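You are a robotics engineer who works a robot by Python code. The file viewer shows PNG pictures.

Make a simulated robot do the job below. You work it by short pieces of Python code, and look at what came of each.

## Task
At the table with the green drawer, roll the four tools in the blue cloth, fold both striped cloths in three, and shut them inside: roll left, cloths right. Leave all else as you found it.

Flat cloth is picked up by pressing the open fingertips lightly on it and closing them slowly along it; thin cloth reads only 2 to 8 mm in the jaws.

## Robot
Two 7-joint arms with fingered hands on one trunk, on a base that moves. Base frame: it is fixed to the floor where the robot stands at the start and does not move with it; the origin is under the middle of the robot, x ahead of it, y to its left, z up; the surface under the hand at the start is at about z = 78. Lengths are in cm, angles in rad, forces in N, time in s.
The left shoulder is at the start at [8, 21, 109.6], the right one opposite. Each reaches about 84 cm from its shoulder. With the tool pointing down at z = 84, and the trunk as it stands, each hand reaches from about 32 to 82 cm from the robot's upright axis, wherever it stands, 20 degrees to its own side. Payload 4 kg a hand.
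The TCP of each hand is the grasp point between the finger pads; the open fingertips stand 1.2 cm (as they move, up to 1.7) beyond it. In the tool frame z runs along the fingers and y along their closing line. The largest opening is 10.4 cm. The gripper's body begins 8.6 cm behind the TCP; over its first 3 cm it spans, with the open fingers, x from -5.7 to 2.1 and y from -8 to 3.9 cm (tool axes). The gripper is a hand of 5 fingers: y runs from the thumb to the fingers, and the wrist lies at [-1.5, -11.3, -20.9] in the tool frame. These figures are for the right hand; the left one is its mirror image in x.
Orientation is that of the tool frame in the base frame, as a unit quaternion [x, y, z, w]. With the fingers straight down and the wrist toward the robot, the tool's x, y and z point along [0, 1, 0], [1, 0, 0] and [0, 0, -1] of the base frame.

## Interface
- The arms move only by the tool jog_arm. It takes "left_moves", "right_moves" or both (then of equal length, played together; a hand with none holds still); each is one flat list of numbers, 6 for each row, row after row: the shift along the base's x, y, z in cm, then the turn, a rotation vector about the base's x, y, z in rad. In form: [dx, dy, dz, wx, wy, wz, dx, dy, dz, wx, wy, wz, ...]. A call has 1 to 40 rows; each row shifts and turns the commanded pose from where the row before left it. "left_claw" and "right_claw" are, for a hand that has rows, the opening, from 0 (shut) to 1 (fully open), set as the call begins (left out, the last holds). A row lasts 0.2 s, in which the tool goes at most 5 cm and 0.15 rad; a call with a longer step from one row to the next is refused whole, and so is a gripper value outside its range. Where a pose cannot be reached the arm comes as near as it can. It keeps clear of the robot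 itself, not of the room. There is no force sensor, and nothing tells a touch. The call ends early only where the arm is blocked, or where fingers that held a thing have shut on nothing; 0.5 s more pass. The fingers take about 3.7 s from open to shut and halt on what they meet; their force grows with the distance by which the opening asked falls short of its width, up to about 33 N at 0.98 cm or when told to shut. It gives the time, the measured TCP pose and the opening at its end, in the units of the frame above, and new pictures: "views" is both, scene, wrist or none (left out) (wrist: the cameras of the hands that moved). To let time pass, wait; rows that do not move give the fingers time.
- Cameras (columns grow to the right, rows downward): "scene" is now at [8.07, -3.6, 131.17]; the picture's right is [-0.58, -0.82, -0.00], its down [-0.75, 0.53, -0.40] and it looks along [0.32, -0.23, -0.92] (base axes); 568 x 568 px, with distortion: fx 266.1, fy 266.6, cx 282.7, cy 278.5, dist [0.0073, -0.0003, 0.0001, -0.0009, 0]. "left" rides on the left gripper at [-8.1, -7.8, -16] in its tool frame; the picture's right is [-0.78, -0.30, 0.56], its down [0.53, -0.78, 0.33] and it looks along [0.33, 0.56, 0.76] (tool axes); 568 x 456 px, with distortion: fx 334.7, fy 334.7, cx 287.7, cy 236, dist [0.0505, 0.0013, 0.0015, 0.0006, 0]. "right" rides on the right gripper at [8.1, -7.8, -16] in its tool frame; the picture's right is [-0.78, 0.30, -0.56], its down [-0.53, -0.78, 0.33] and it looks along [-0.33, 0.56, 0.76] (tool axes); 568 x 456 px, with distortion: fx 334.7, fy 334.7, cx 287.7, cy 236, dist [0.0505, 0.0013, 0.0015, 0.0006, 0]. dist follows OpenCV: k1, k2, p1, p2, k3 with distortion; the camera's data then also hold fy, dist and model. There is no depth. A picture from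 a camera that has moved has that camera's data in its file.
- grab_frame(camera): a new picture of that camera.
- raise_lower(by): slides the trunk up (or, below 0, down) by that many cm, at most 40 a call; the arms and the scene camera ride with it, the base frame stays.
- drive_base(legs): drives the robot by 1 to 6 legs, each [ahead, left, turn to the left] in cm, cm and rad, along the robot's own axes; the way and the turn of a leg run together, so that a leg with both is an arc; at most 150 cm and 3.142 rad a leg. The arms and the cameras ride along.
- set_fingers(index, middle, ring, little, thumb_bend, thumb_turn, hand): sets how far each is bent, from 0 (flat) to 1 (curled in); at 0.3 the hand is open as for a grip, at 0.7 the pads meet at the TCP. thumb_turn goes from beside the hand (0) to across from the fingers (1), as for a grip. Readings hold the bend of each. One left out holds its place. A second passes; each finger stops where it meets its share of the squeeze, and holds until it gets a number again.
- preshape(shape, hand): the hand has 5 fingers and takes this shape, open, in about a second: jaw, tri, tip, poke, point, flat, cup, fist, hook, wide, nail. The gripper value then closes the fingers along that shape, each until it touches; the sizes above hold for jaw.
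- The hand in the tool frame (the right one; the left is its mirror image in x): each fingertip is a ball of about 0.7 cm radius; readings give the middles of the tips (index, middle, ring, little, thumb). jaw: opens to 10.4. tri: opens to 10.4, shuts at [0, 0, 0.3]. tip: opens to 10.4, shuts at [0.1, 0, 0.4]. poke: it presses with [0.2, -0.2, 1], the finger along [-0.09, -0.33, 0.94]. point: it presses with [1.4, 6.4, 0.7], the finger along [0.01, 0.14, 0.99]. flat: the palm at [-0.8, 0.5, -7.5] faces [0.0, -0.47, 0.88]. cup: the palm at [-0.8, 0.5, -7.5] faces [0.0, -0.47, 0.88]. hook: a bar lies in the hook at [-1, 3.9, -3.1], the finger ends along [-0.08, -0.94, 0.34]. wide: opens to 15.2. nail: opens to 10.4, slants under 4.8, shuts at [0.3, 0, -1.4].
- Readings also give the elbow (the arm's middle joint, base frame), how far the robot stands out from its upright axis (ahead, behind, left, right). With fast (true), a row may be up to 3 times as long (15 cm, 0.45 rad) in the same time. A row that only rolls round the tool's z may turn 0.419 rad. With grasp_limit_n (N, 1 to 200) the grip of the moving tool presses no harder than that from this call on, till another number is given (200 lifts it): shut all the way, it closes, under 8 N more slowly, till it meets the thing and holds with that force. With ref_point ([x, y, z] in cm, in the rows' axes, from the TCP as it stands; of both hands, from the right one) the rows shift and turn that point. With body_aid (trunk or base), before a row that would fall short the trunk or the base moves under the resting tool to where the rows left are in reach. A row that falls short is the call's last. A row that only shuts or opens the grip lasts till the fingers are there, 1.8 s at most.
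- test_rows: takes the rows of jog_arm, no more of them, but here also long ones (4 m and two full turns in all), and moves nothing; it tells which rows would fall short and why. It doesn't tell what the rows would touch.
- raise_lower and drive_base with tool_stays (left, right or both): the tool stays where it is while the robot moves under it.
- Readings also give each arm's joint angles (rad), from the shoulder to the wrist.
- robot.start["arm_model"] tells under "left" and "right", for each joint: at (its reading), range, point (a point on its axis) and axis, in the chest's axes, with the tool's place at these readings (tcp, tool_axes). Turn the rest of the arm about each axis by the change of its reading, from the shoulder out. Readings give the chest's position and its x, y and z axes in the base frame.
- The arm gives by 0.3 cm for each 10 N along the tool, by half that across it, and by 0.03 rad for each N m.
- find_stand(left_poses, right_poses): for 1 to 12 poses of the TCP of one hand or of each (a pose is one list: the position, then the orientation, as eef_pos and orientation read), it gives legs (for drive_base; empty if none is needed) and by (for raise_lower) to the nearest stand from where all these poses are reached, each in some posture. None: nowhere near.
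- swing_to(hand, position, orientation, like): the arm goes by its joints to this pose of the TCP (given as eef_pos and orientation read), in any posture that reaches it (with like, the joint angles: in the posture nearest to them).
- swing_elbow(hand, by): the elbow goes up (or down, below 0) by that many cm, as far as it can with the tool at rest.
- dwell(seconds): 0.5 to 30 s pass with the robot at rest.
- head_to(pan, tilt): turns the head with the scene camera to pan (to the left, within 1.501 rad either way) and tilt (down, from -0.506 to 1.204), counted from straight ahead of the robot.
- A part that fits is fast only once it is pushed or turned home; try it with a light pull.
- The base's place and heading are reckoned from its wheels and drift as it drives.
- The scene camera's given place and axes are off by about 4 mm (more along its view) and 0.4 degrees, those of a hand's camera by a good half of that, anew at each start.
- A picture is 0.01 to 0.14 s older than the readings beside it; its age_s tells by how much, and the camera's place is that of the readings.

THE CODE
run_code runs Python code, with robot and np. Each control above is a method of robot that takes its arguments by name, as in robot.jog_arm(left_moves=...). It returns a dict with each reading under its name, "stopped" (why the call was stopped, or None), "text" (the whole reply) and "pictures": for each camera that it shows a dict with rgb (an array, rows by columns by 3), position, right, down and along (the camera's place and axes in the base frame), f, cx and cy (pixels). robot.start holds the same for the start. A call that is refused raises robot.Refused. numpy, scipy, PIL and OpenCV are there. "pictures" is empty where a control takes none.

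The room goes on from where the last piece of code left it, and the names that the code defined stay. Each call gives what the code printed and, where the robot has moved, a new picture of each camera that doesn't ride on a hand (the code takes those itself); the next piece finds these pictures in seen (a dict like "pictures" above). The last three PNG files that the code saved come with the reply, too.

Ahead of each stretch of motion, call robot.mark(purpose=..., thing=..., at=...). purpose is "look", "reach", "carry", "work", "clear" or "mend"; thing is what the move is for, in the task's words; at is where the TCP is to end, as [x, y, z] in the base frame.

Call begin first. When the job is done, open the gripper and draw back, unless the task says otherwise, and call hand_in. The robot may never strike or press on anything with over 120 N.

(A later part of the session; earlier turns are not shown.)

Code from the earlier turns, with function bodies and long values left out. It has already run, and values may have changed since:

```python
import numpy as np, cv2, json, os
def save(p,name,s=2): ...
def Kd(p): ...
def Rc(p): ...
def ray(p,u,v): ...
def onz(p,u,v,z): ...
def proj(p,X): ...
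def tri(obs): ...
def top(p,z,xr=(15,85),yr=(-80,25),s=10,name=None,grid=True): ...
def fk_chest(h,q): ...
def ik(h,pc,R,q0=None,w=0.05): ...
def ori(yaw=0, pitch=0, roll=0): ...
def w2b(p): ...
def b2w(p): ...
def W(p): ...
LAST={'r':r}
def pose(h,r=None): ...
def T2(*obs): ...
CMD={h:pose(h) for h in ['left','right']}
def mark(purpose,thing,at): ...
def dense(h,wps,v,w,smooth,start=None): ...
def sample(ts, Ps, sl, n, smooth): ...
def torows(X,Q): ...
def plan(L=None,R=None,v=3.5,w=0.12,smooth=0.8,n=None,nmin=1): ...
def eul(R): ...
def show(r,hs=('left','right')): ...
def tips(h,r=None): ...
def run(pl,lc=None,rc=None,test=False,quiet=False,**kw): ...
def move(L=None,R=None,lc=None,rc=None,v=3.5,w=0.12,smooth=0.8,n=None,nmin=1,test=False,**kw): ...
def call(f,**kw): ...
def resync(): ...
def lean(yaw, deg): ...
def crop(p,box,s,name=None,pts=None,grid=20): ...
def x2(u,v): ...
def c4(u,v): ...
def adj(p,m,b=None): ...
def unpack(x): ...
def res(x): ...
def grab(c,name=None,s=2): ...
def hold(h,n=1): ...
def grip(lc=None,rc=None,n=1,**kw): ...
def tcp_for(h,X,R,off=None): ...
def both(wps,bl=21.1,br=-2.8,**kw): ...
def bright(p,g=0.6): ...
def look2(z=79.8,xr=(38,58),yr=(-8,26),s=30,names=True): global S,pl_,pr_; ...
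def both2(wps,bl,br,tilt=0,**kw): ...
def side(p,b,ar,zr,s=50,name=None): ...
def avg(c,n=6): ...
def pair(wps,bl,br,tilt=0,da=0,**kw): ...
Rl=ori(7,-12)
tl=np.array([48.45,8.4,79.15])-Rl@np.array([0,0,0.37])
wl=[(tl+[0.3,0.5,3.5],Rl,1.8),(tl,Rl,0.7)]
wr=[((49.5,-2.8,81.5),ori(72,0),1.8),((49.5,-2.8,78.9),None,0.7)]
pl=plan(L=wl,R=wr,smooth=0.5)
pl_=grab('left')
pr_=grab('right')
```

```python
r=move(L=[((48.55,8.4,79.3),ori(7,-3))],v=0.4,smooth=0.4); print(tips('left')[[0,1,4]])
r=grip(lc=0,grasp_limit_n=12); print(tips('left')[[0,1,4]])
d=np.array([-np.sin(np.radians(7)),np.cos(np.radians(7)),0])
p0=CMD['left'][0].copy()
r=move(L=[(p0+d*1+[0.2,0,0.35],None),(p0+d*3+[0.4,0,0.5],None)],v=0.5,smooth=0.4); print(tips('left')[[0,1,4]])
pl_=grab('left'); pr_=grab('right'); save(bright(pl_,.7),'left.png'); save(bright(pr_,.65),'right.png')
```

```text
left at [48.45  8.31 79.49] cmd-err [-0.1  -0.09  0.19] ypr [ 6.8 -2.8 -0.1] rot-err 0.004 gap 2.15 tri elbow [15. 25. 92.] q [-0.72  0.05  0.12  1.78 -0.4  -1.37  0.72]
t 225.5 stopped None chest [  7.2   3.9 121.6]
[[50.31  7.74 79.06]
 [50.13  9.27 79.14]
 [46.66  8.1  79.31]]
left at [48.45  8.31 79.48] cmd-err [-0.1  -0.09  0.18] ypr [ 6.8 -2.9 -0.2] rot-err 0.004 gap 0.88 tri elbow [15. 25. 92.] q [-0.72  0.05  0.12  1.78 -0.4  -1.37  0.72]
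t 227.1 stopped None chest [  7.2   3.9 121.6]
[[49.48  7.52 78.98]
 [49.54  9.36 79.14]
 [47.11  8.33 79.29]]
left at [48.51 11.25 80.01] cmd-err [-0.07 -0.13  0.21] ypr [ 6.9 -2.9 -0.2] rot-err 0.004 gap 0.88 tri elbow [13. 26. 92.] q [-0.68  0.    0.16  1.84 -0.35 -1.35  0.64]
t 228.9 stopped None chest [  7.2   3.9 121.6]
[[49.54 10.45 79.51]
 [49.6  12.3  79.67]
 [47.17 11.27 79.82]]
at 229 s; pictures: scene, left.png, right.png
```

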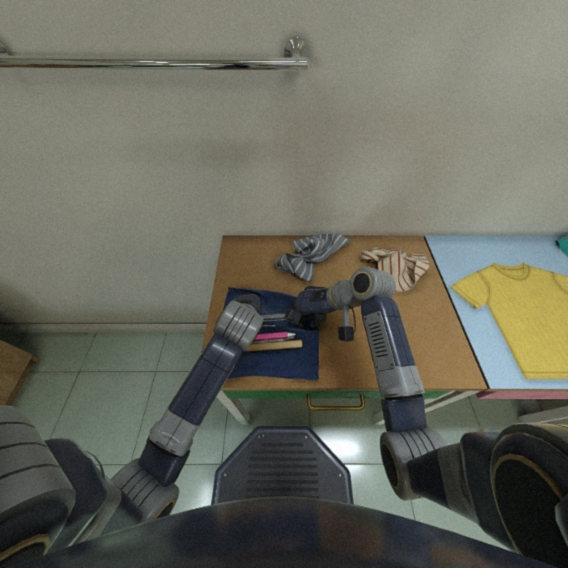

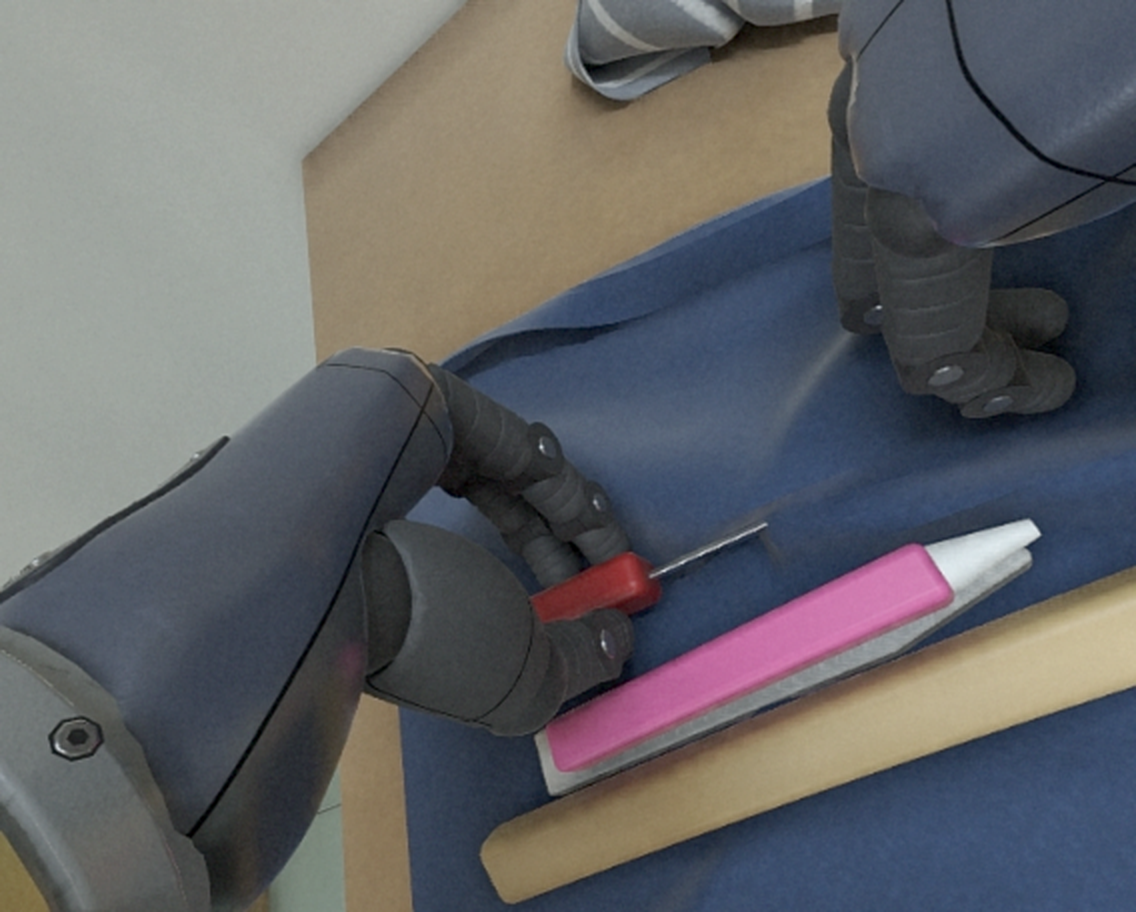

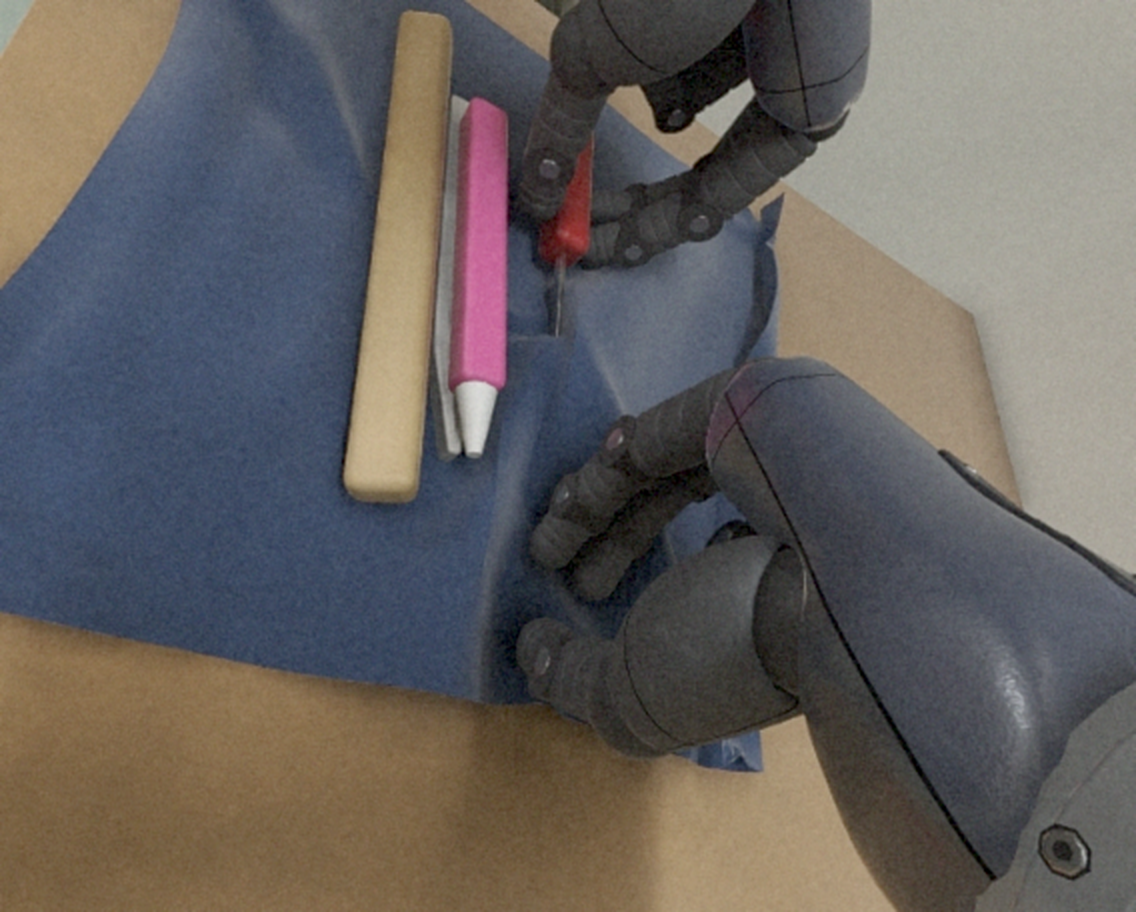

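```python
r=move(L=[(p0+d*6.2+[0.6,0,0.7],None)],v=0.5,smooth=0.4); print(tips('left')[[0,1,4]])
pl_=grab('left'); pr_=grab('right'); save(bright(pl_,.7),'left.png'); save(bright(pr_,.65),'right.png')
```

```text
left at [48.25 14.41 80.23] cmd-err [-0.14 -0.15  0.23] ypr [ 6.9 -2.9 -0.2] rot-err 0.004 gap 0.88 tri elbow [12. 27. 92.] q [-0.62 -0.05  0.2   1.89 -0.3  -1.33  0.55]
t 230.9 stopped None chest [  7.2   3.9 121.6]
[[49.28 13.62 79.73]
 [49.34 15.46 79.89]
 [46.97 14.34 79.98]]
at 231 s; pictures: scene, left.png, right.png
```

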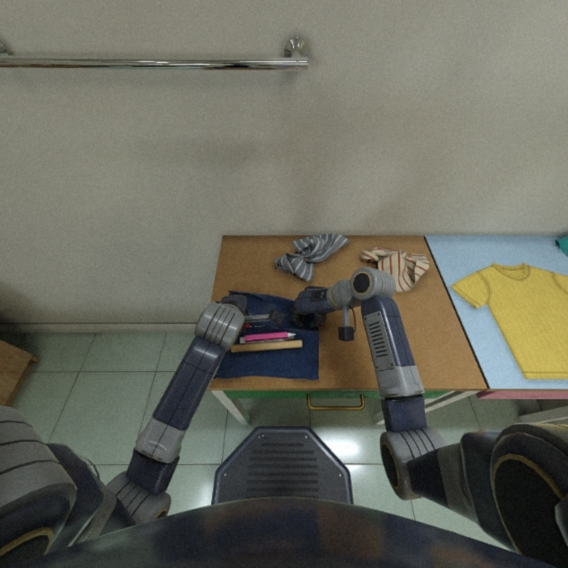

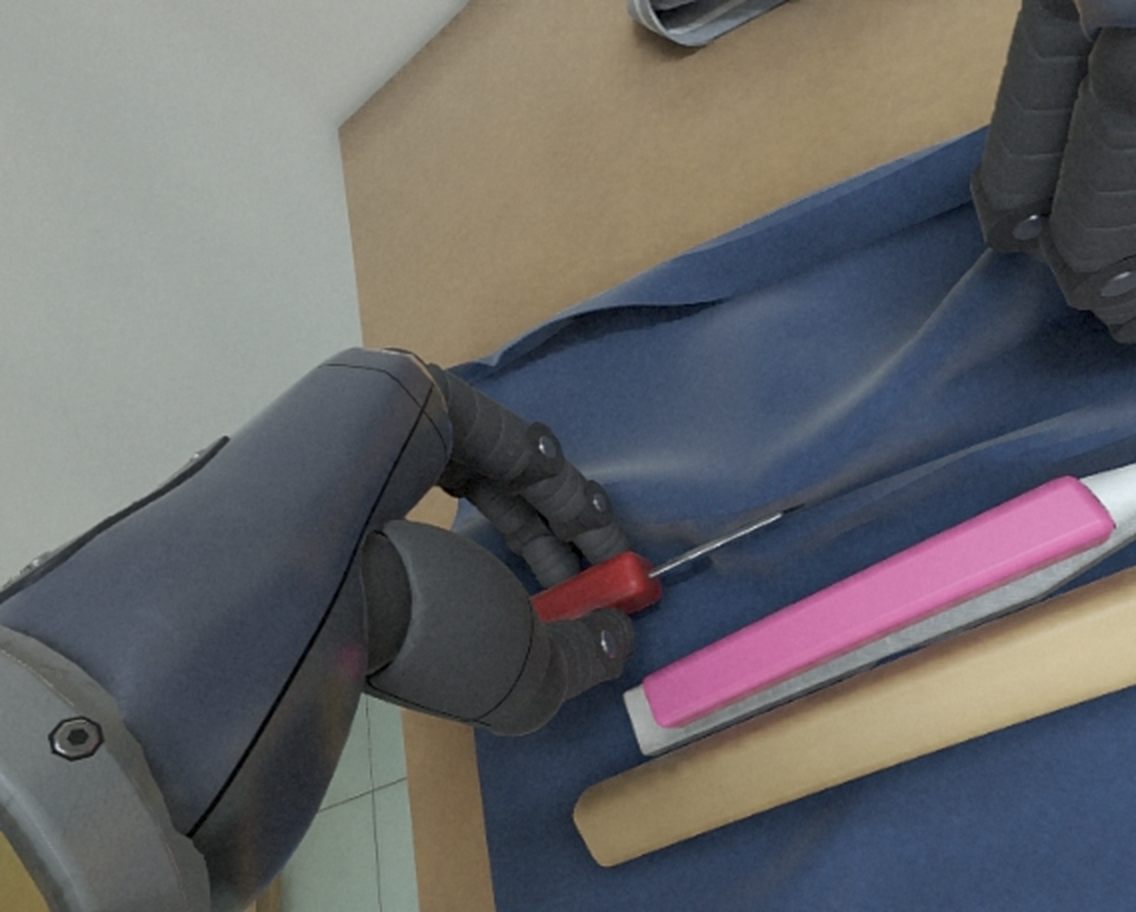

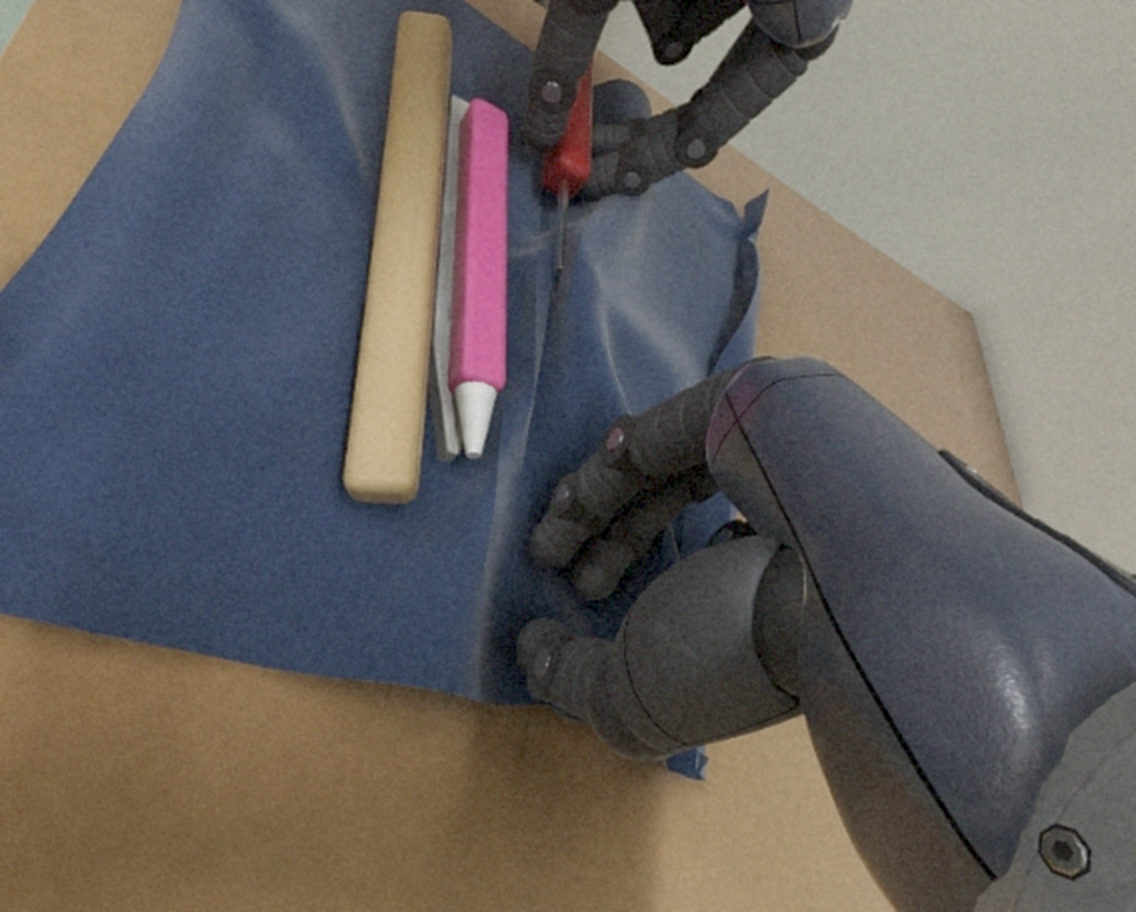

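```python
r=move(L=[(p0+d*6.5+[0.4,0,3.2],ori(4,8))],v=0.7,smooth=0.4); print(tips('left')[[0,1,4]])
pl_=grab('left'); pr_=grab('right'); save(bright(pl_,.7),'left.png'); save(bright(pr_,.65),'right.png')
```

```text
left at [48.06 14.75 82.71] cmd-err [-0.09 -0.1   0.21] ypr [ 4.2  8.  -0.2] rot-err 0.005 gap 0.88 tri elbow [ 9. 29. 93.] q [-0.65 -0.19  0.16  2.01 -0.41 -1.16  0.62]
t 232.4 stopped None chest [  7.1   3.9 121.6]
[[49.13 13.92 82.4 ]
 [49.24 15.75 82.6 ]
 [46.85 14.75 82.22]]
at 233 s; pictures: scene, left.png, right.png
```

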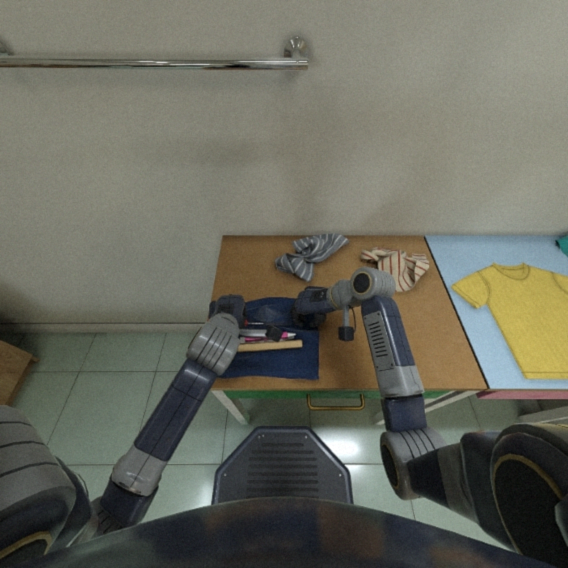

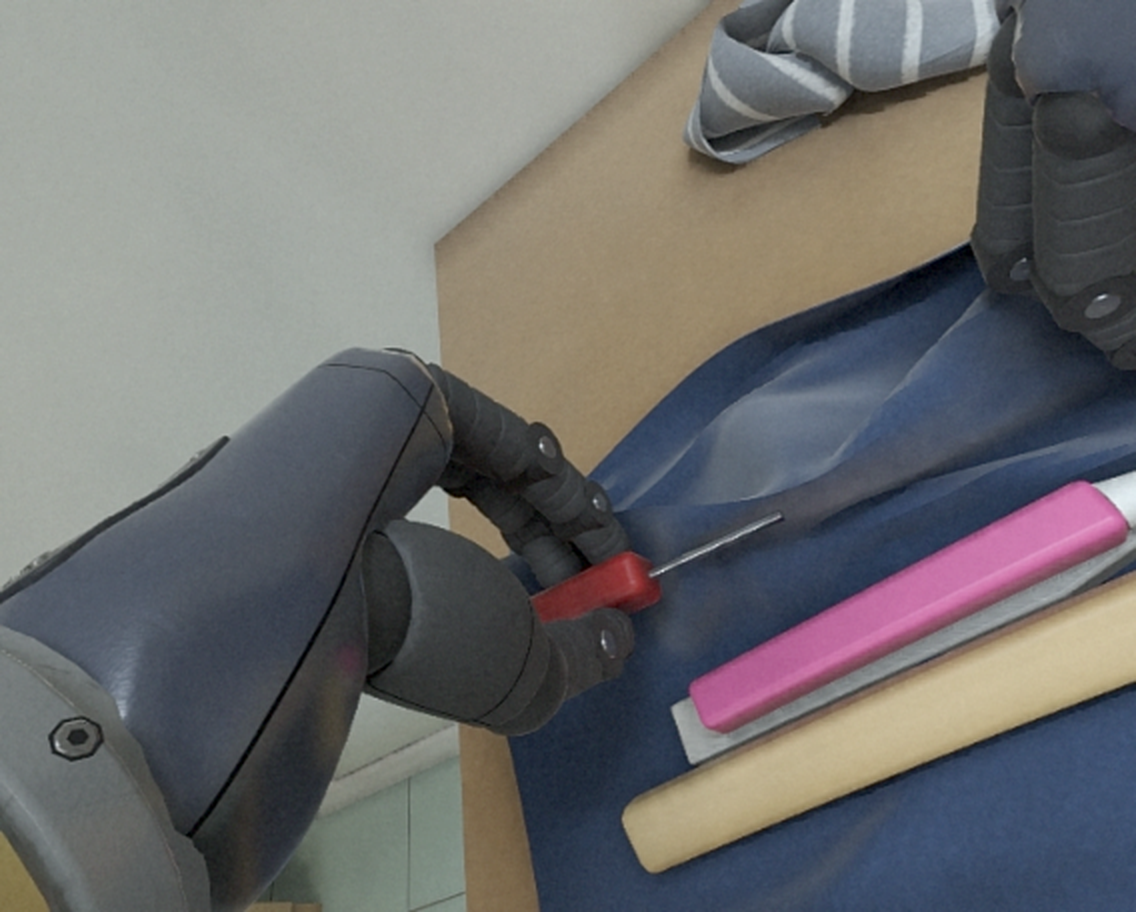

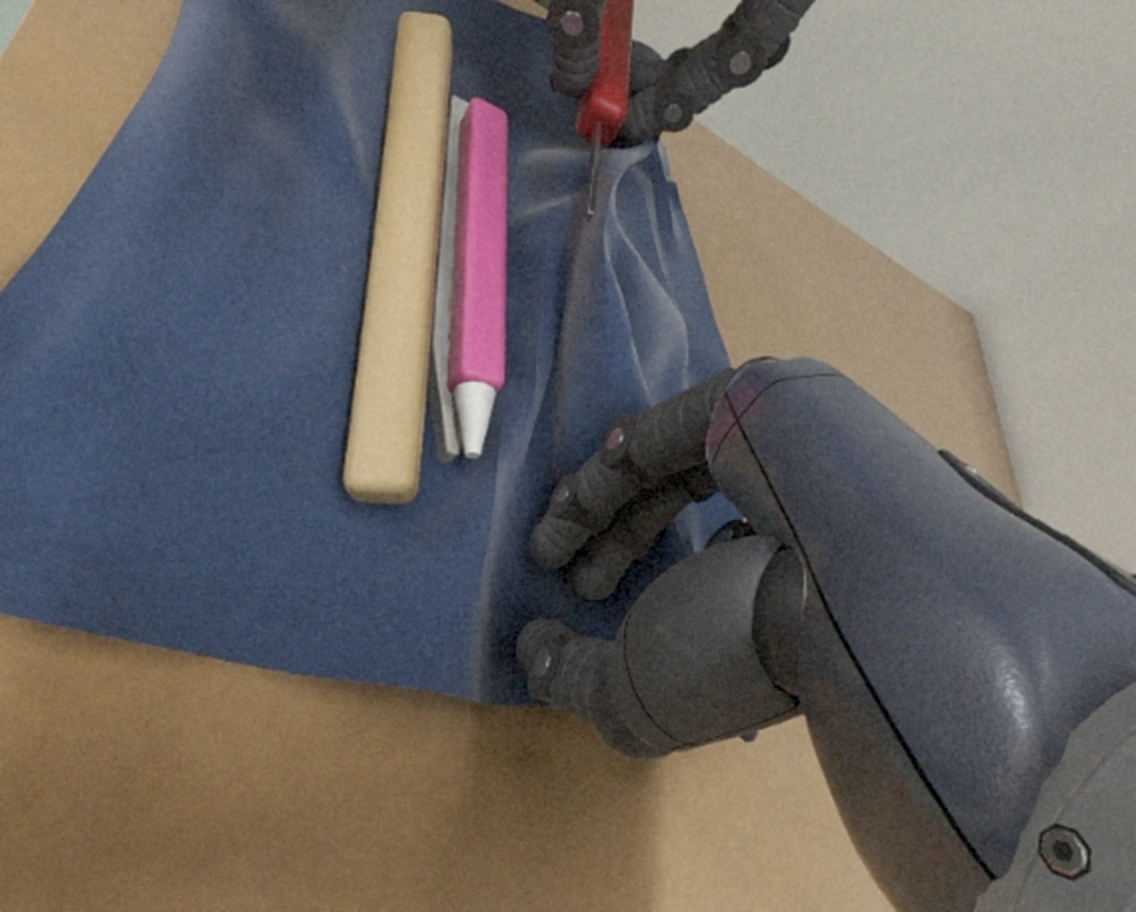

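```python
r=move(L=[((48.6,17,81.0),ori(0,0)),((48.8,22,80.6),None)],v=0.8,smooth=0.4); print(tips('left')[[0,1,4]],tips('right')[[0,1,4]])
pl_=grab('left'); pr_=grab('right'); save(bright(pl_,.7),'left.png'); save(bright(pr_,.65),'right.png')
```

```text
left at [48.63 21.95 80.8 ] cmd-err [-0.17 -0.05  0.2 ] ypr [ 0.1  0.  -0.2] rot-err 0.004 gap 0.88 tri elbow [ 9. 28. 92.] q [-0.57 -0.17  0.45  1.98 -0.02 -1.18  0.16]
t 235.7 stopped None chest [  7.2   3.9 121.6]
[[49.58 21.04 80.35]
 [49.85 22.86 80.52]
 [47.36 22.04 80.49]] [[49.04 -1.05 78.84]
 [50.68 -1.68 78.86]
 [49.04 -4.14 79.  ]]
at 236 s; pictures: scene, left.png, right.png
```

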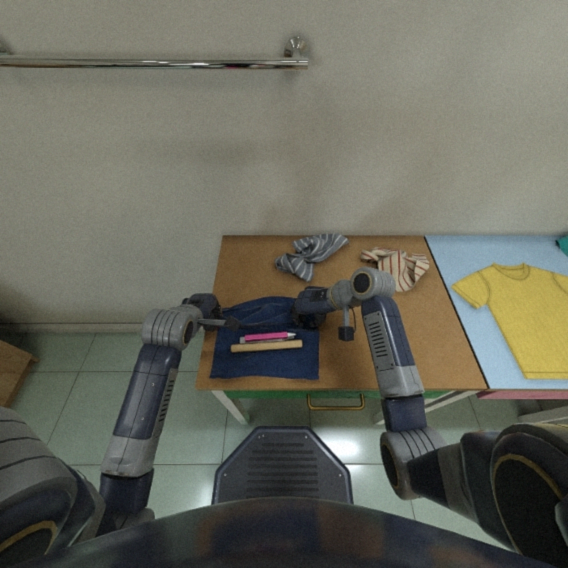

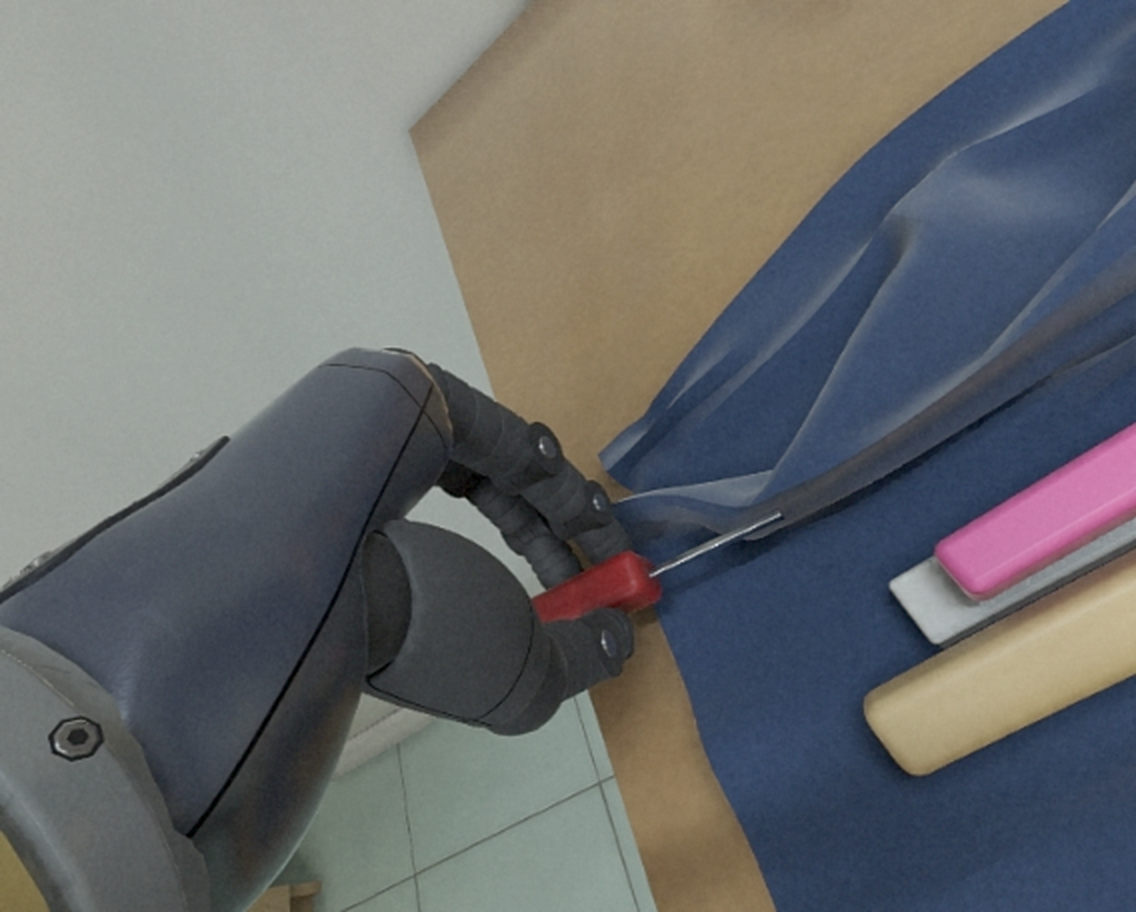

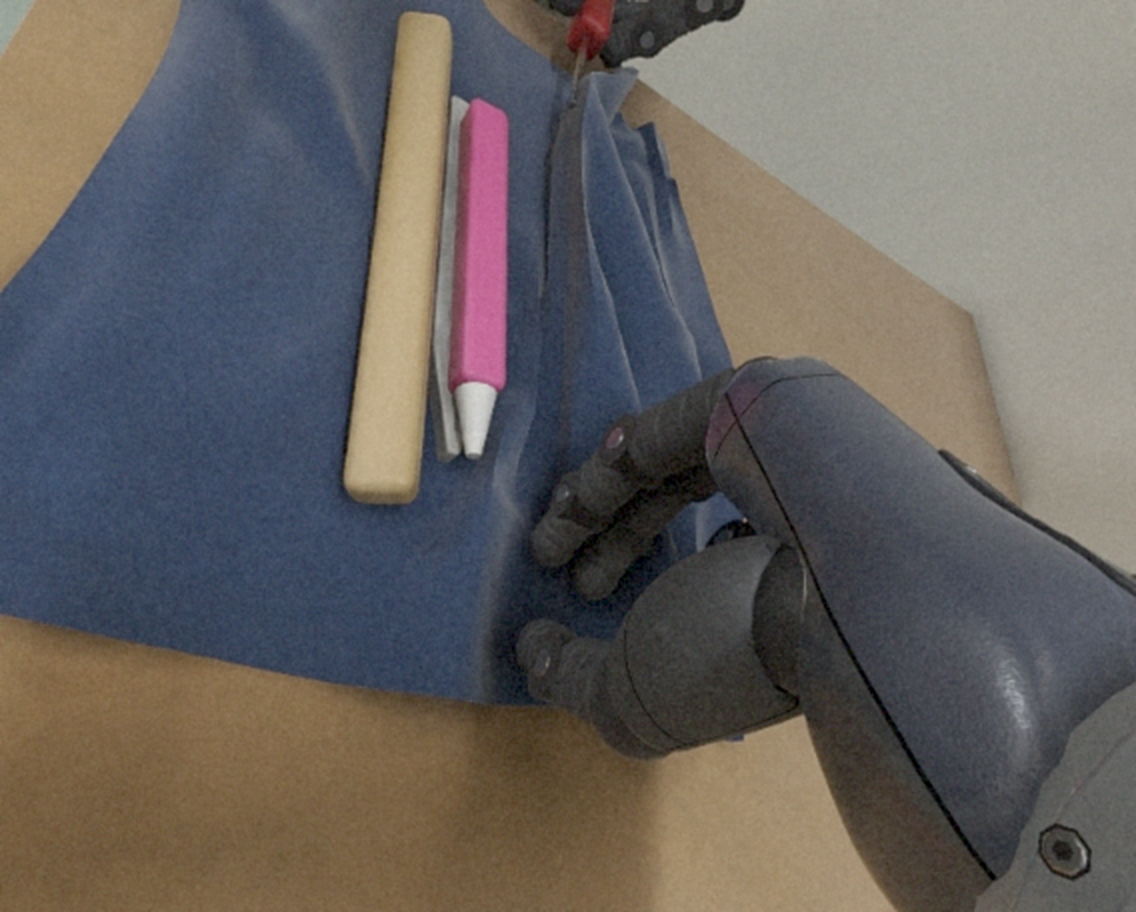

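```python
r=move(L=[((48.6,29.5,80.6),None)],v=0.8,smooth=0.4); print(tips('left')[[0,1,4]])
pl_=grab('left'); pr_=grab('right'); save(bright(pl_,.7),'left.png'); save(bright(pr_,.65),'right.png')
```

```text
left at [48.42 29.47 80.75] cmd-err [-0.18 -0.03  0.15] ypr [ 0.1  0.  -0.2] rot-err 0.004 gap 0.88 tri elbow [ 9. 27. 92.] q [-0.44 -0.17  0.64  1.96  0.2  -1.18 -0.16]
t 238.4 stopped None chest [  7.1   3.9 121.6]
[[49.4  28.51 80.27]
 [49.63 30.38 80.47]
 [47.15 29.55 80.44]]
at 238 s; pictures: scene, left.png, right.png
```

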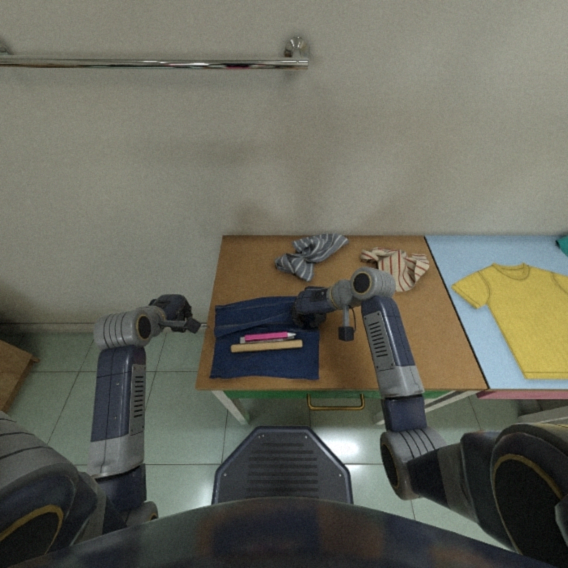

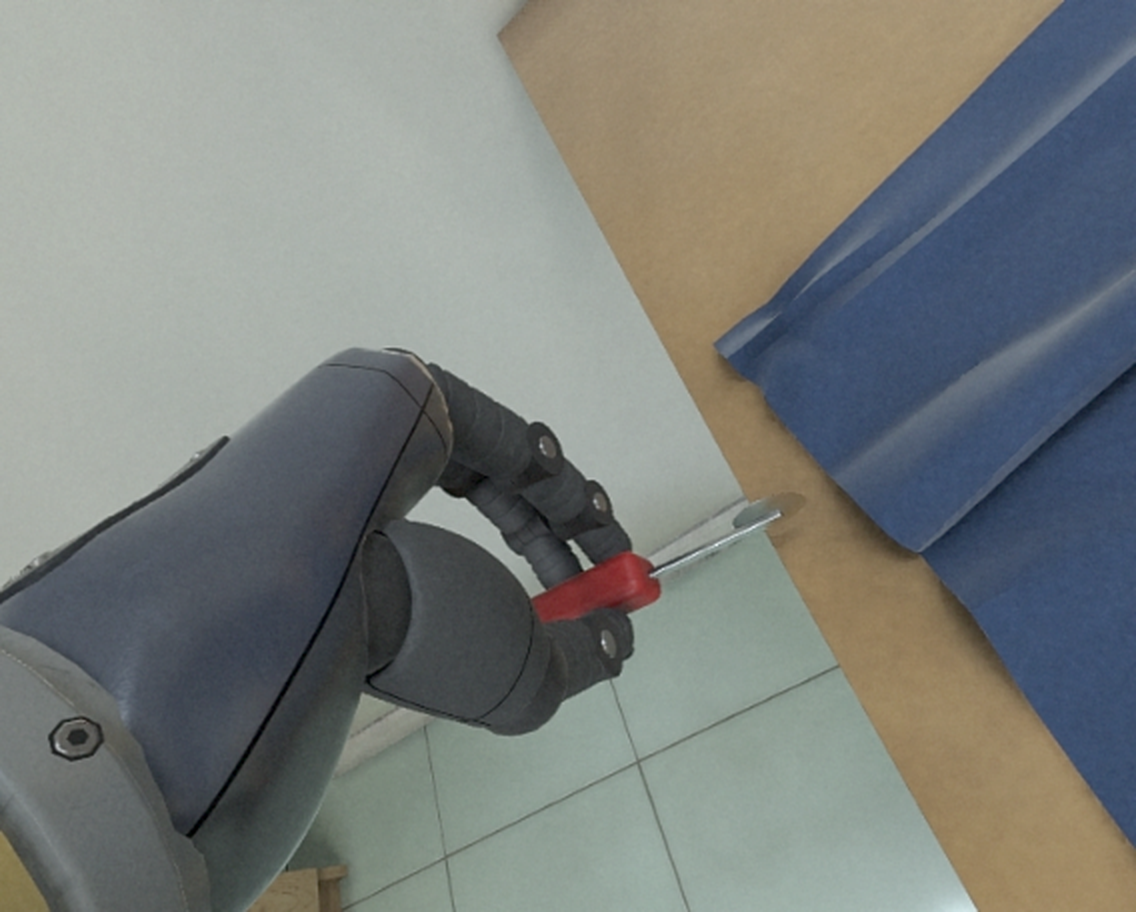

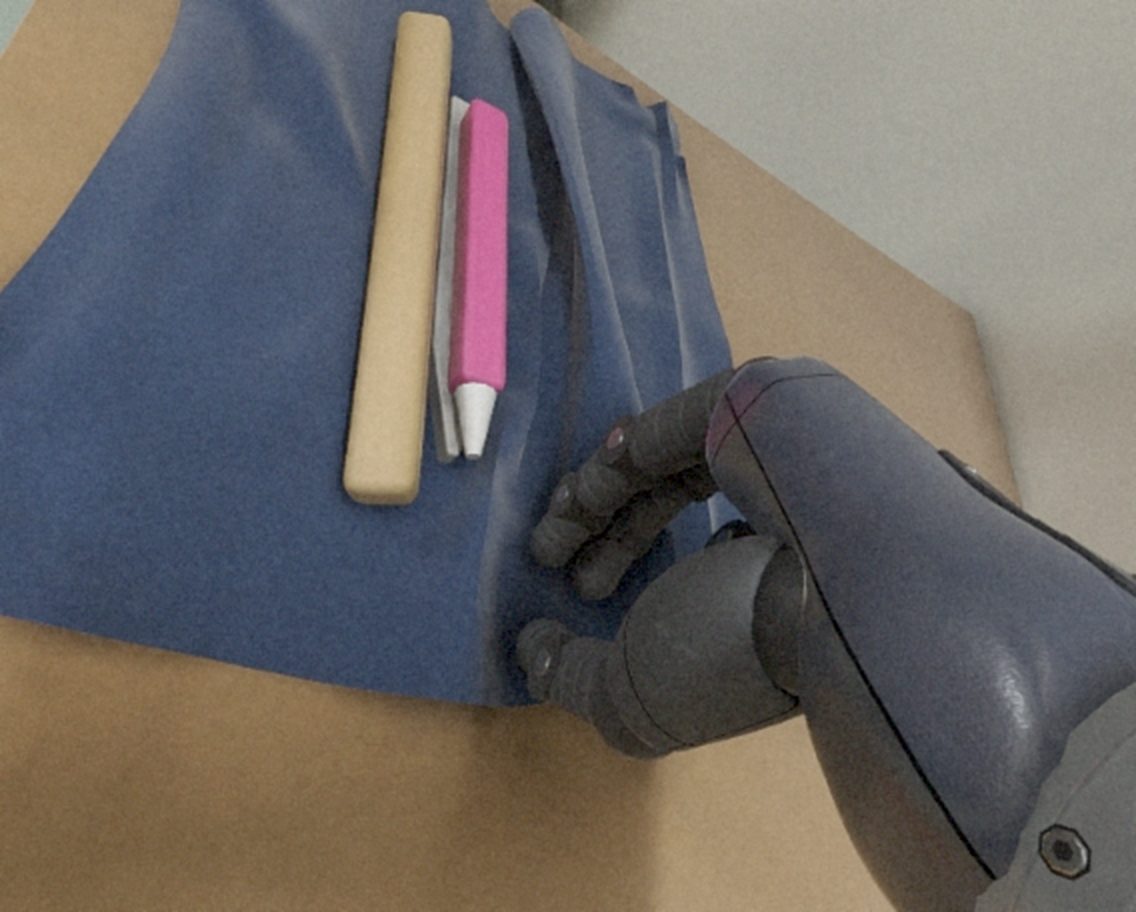

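```python
mark('mend','the red tracing wheel, onto the stick',(43,7.6,81.2))
wl=[((47.5,26,84),ori(0,8)),((43,10,85),ori(0,33)),((42.9,7.6,83),ori(0,38))]
wr=[((49.5,-2.8,81.5),None,1.5),((48,-12,87),ori(65,10)),((47,-15,87),ori(65,15))]
pl=plan(L=wl,R=wr,v=2.5,w=0.1); run(pl,test=True)
q,e=ik('left',np.array([42.9-7.2,7.6-3.9,81-121.6]),ori(0,38),LAST['r']['left_joint angles']); print(q.round(2),e,fk_chest('left',q)[2].round(0))
```

```text
12 rows: every row is in reach
left fingertips at the last pose, as now bent (base frame): [[43.4, -8.7, 83.5], [44.2, -7.0, 83.7], [39.5, -3.6, 88.0], [39.6, -2.3, 88.3], [42.0, -7.2, 82.2]]
right fingertips at the last pose, as now bent (base frame): [[39.5, -28.4, 87.1], [40.6, -29.6, 87.2], [39.3, -33.3, 92.5], [39.9, -34.3, 93.0], [38.1, -31.0, 86.5]]
[-1.17 -0.37 -0.03  1.75 -1.38 -1.16  1.67] 0.0007468654266378463 [[  8.  21.   7.]
 [  8.  21.  -0.]
 [  7.  24.  -8.]
 [  3.  33. -27.]
 [  7.  24. -27.]
 [ 14.   5. -31.]
 [ 21.   5. -33.]]
at 238 s; pictures: scene
```

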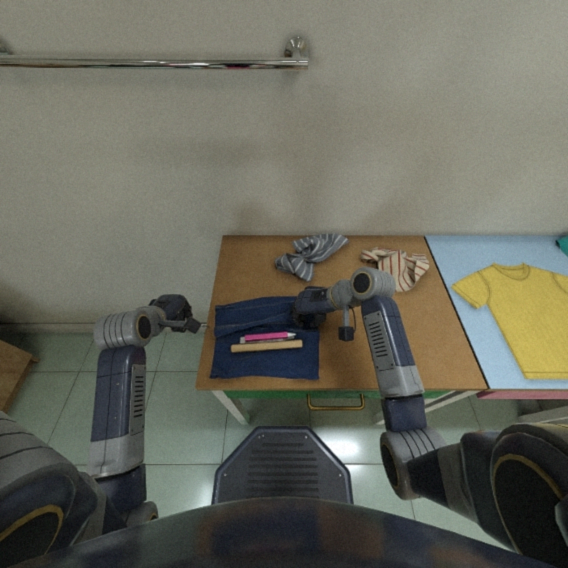

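```python
r=run(pl); print(tips('left')[[0,1,4]])
pl_=avg('left',2); pr_=avg('right',3); save(bright(pl_,.7),'left.png'); save(bright(pr_,.65),'right.png')
side(bright(pr_,.55),0.5,(38,50),(77,86),80,'a.png')
```

```text
left at [42.73  7.45 83.27] cmd-err [-0.17 -0.15  0.27] ypr [-0.4 37.8 -0.3] rot-err 0.009 gap 0.88 tri elbow [ 0. 31. 96.] q [-0.3  -0.51 -0.52  1.84 -1.62 -0.8   1.56]
right at [ 46.94 -15.09  87.07] cmd-err [-0.06 -0.09  0.07] ypr [65.  15.1 -0.1] rot-err 0.003 gap 2.15 tri elbow [ 17. -18.  92.] q [ 0.37  0.14  0.11  1.8   0.94 -1.83 -1.3 ]
t 241.2 stopped None chest [  7.1   3.9 121.6]
[[43.81  6.63 83.57]
 [43.88  8.36 83.79]
 [41.92  7.54 82.25]]
at 241 s; pictures: scene, left.png, right.png, a.png
```

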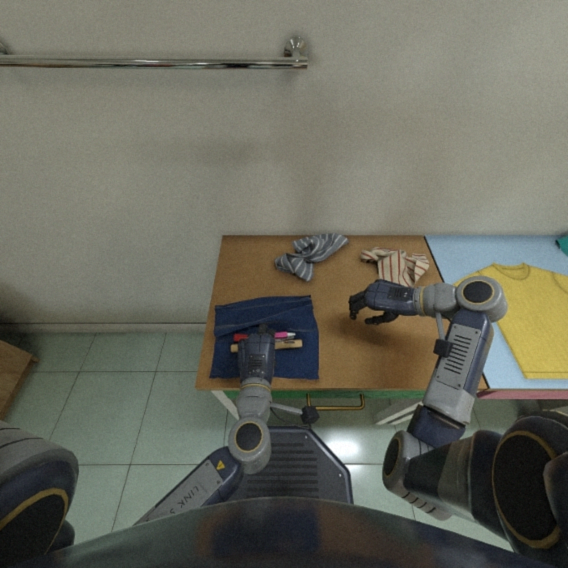

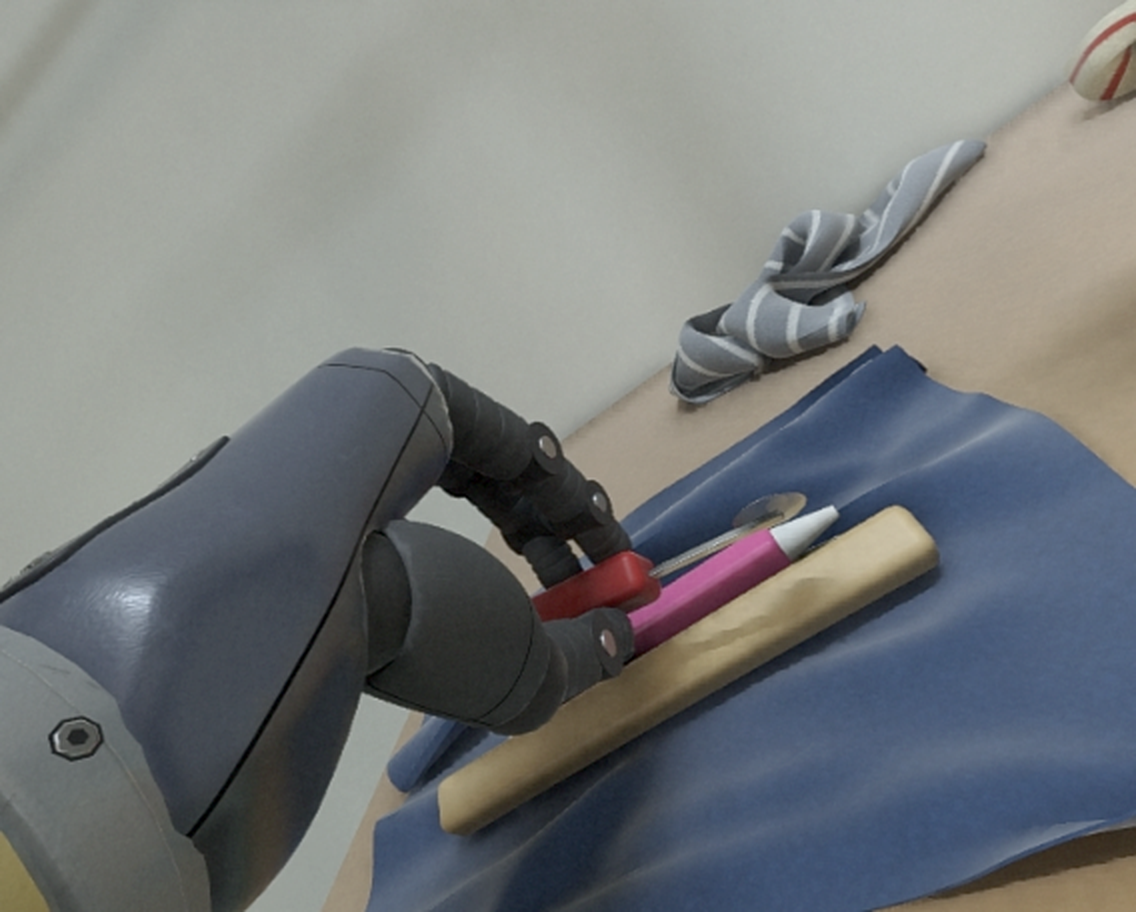

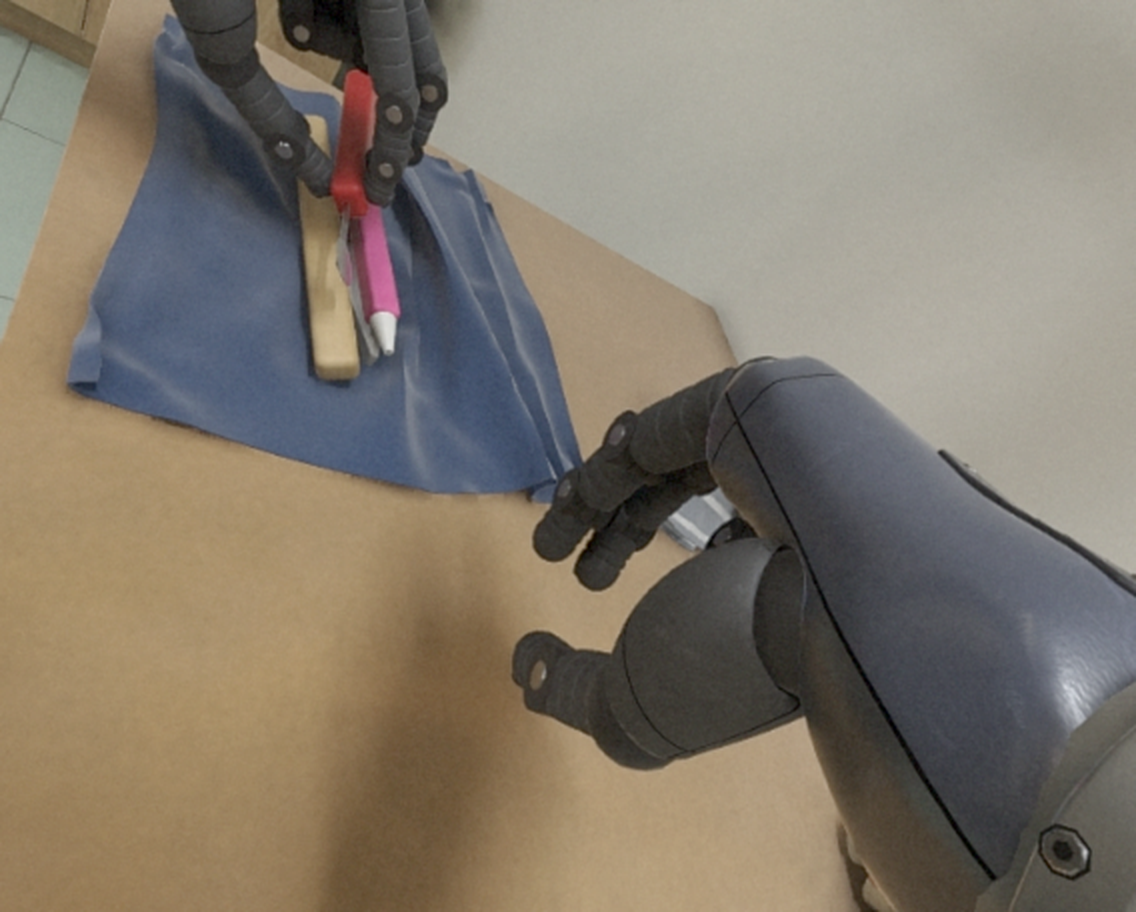

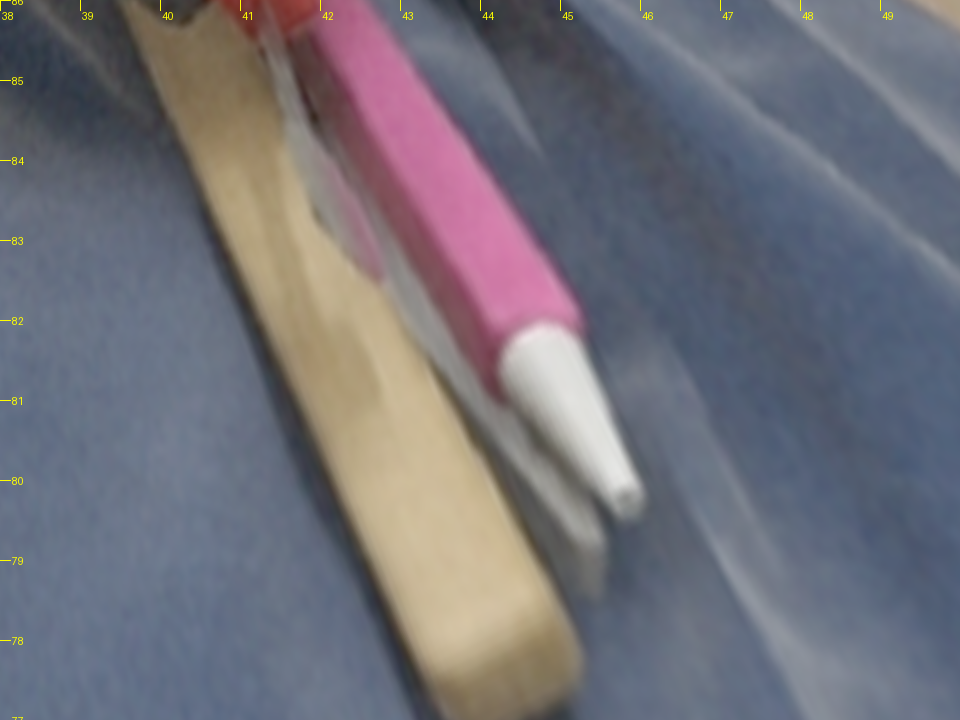

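```python
S=avg('scene',3)
print('disc',T2((pl_,769,512),(pr_,346,262)))
print('neck base',T2((pl_,652,574),(pr_,347,210)))
print('pen tip',T2((pl_,834,511),(pr_,388,352)))
crop(bright(pl_,.6),(200,220,500,440),4,'a.png'); crop(bright(pr_,.55),(120,20,230,200),6,'b.png'); crop(bright(S,.6),(205,290,325,385),9,'c.png')
```

```text
disc (array([42.67,  1.82, 82.48]), [[np.float64(-1.2), np.float64(-0.7)], [np.float64(-0.6), np.float64(0.6)]])
neck base (array([42.85,  5.54, 82.49]), [[np.float64(0.2), np.float64(0.1)], [np.float64(0.1), np.float64(-0.1)]])
pen tip (array([45.9 ,  0.64, 79.6 ]), [[np.float64(-0.0), np.float64(-0.0)], [np.float64(-0.0), np.float64(-0.0)]])
at 241 s; pictures: a.png, b.png, c.png
```

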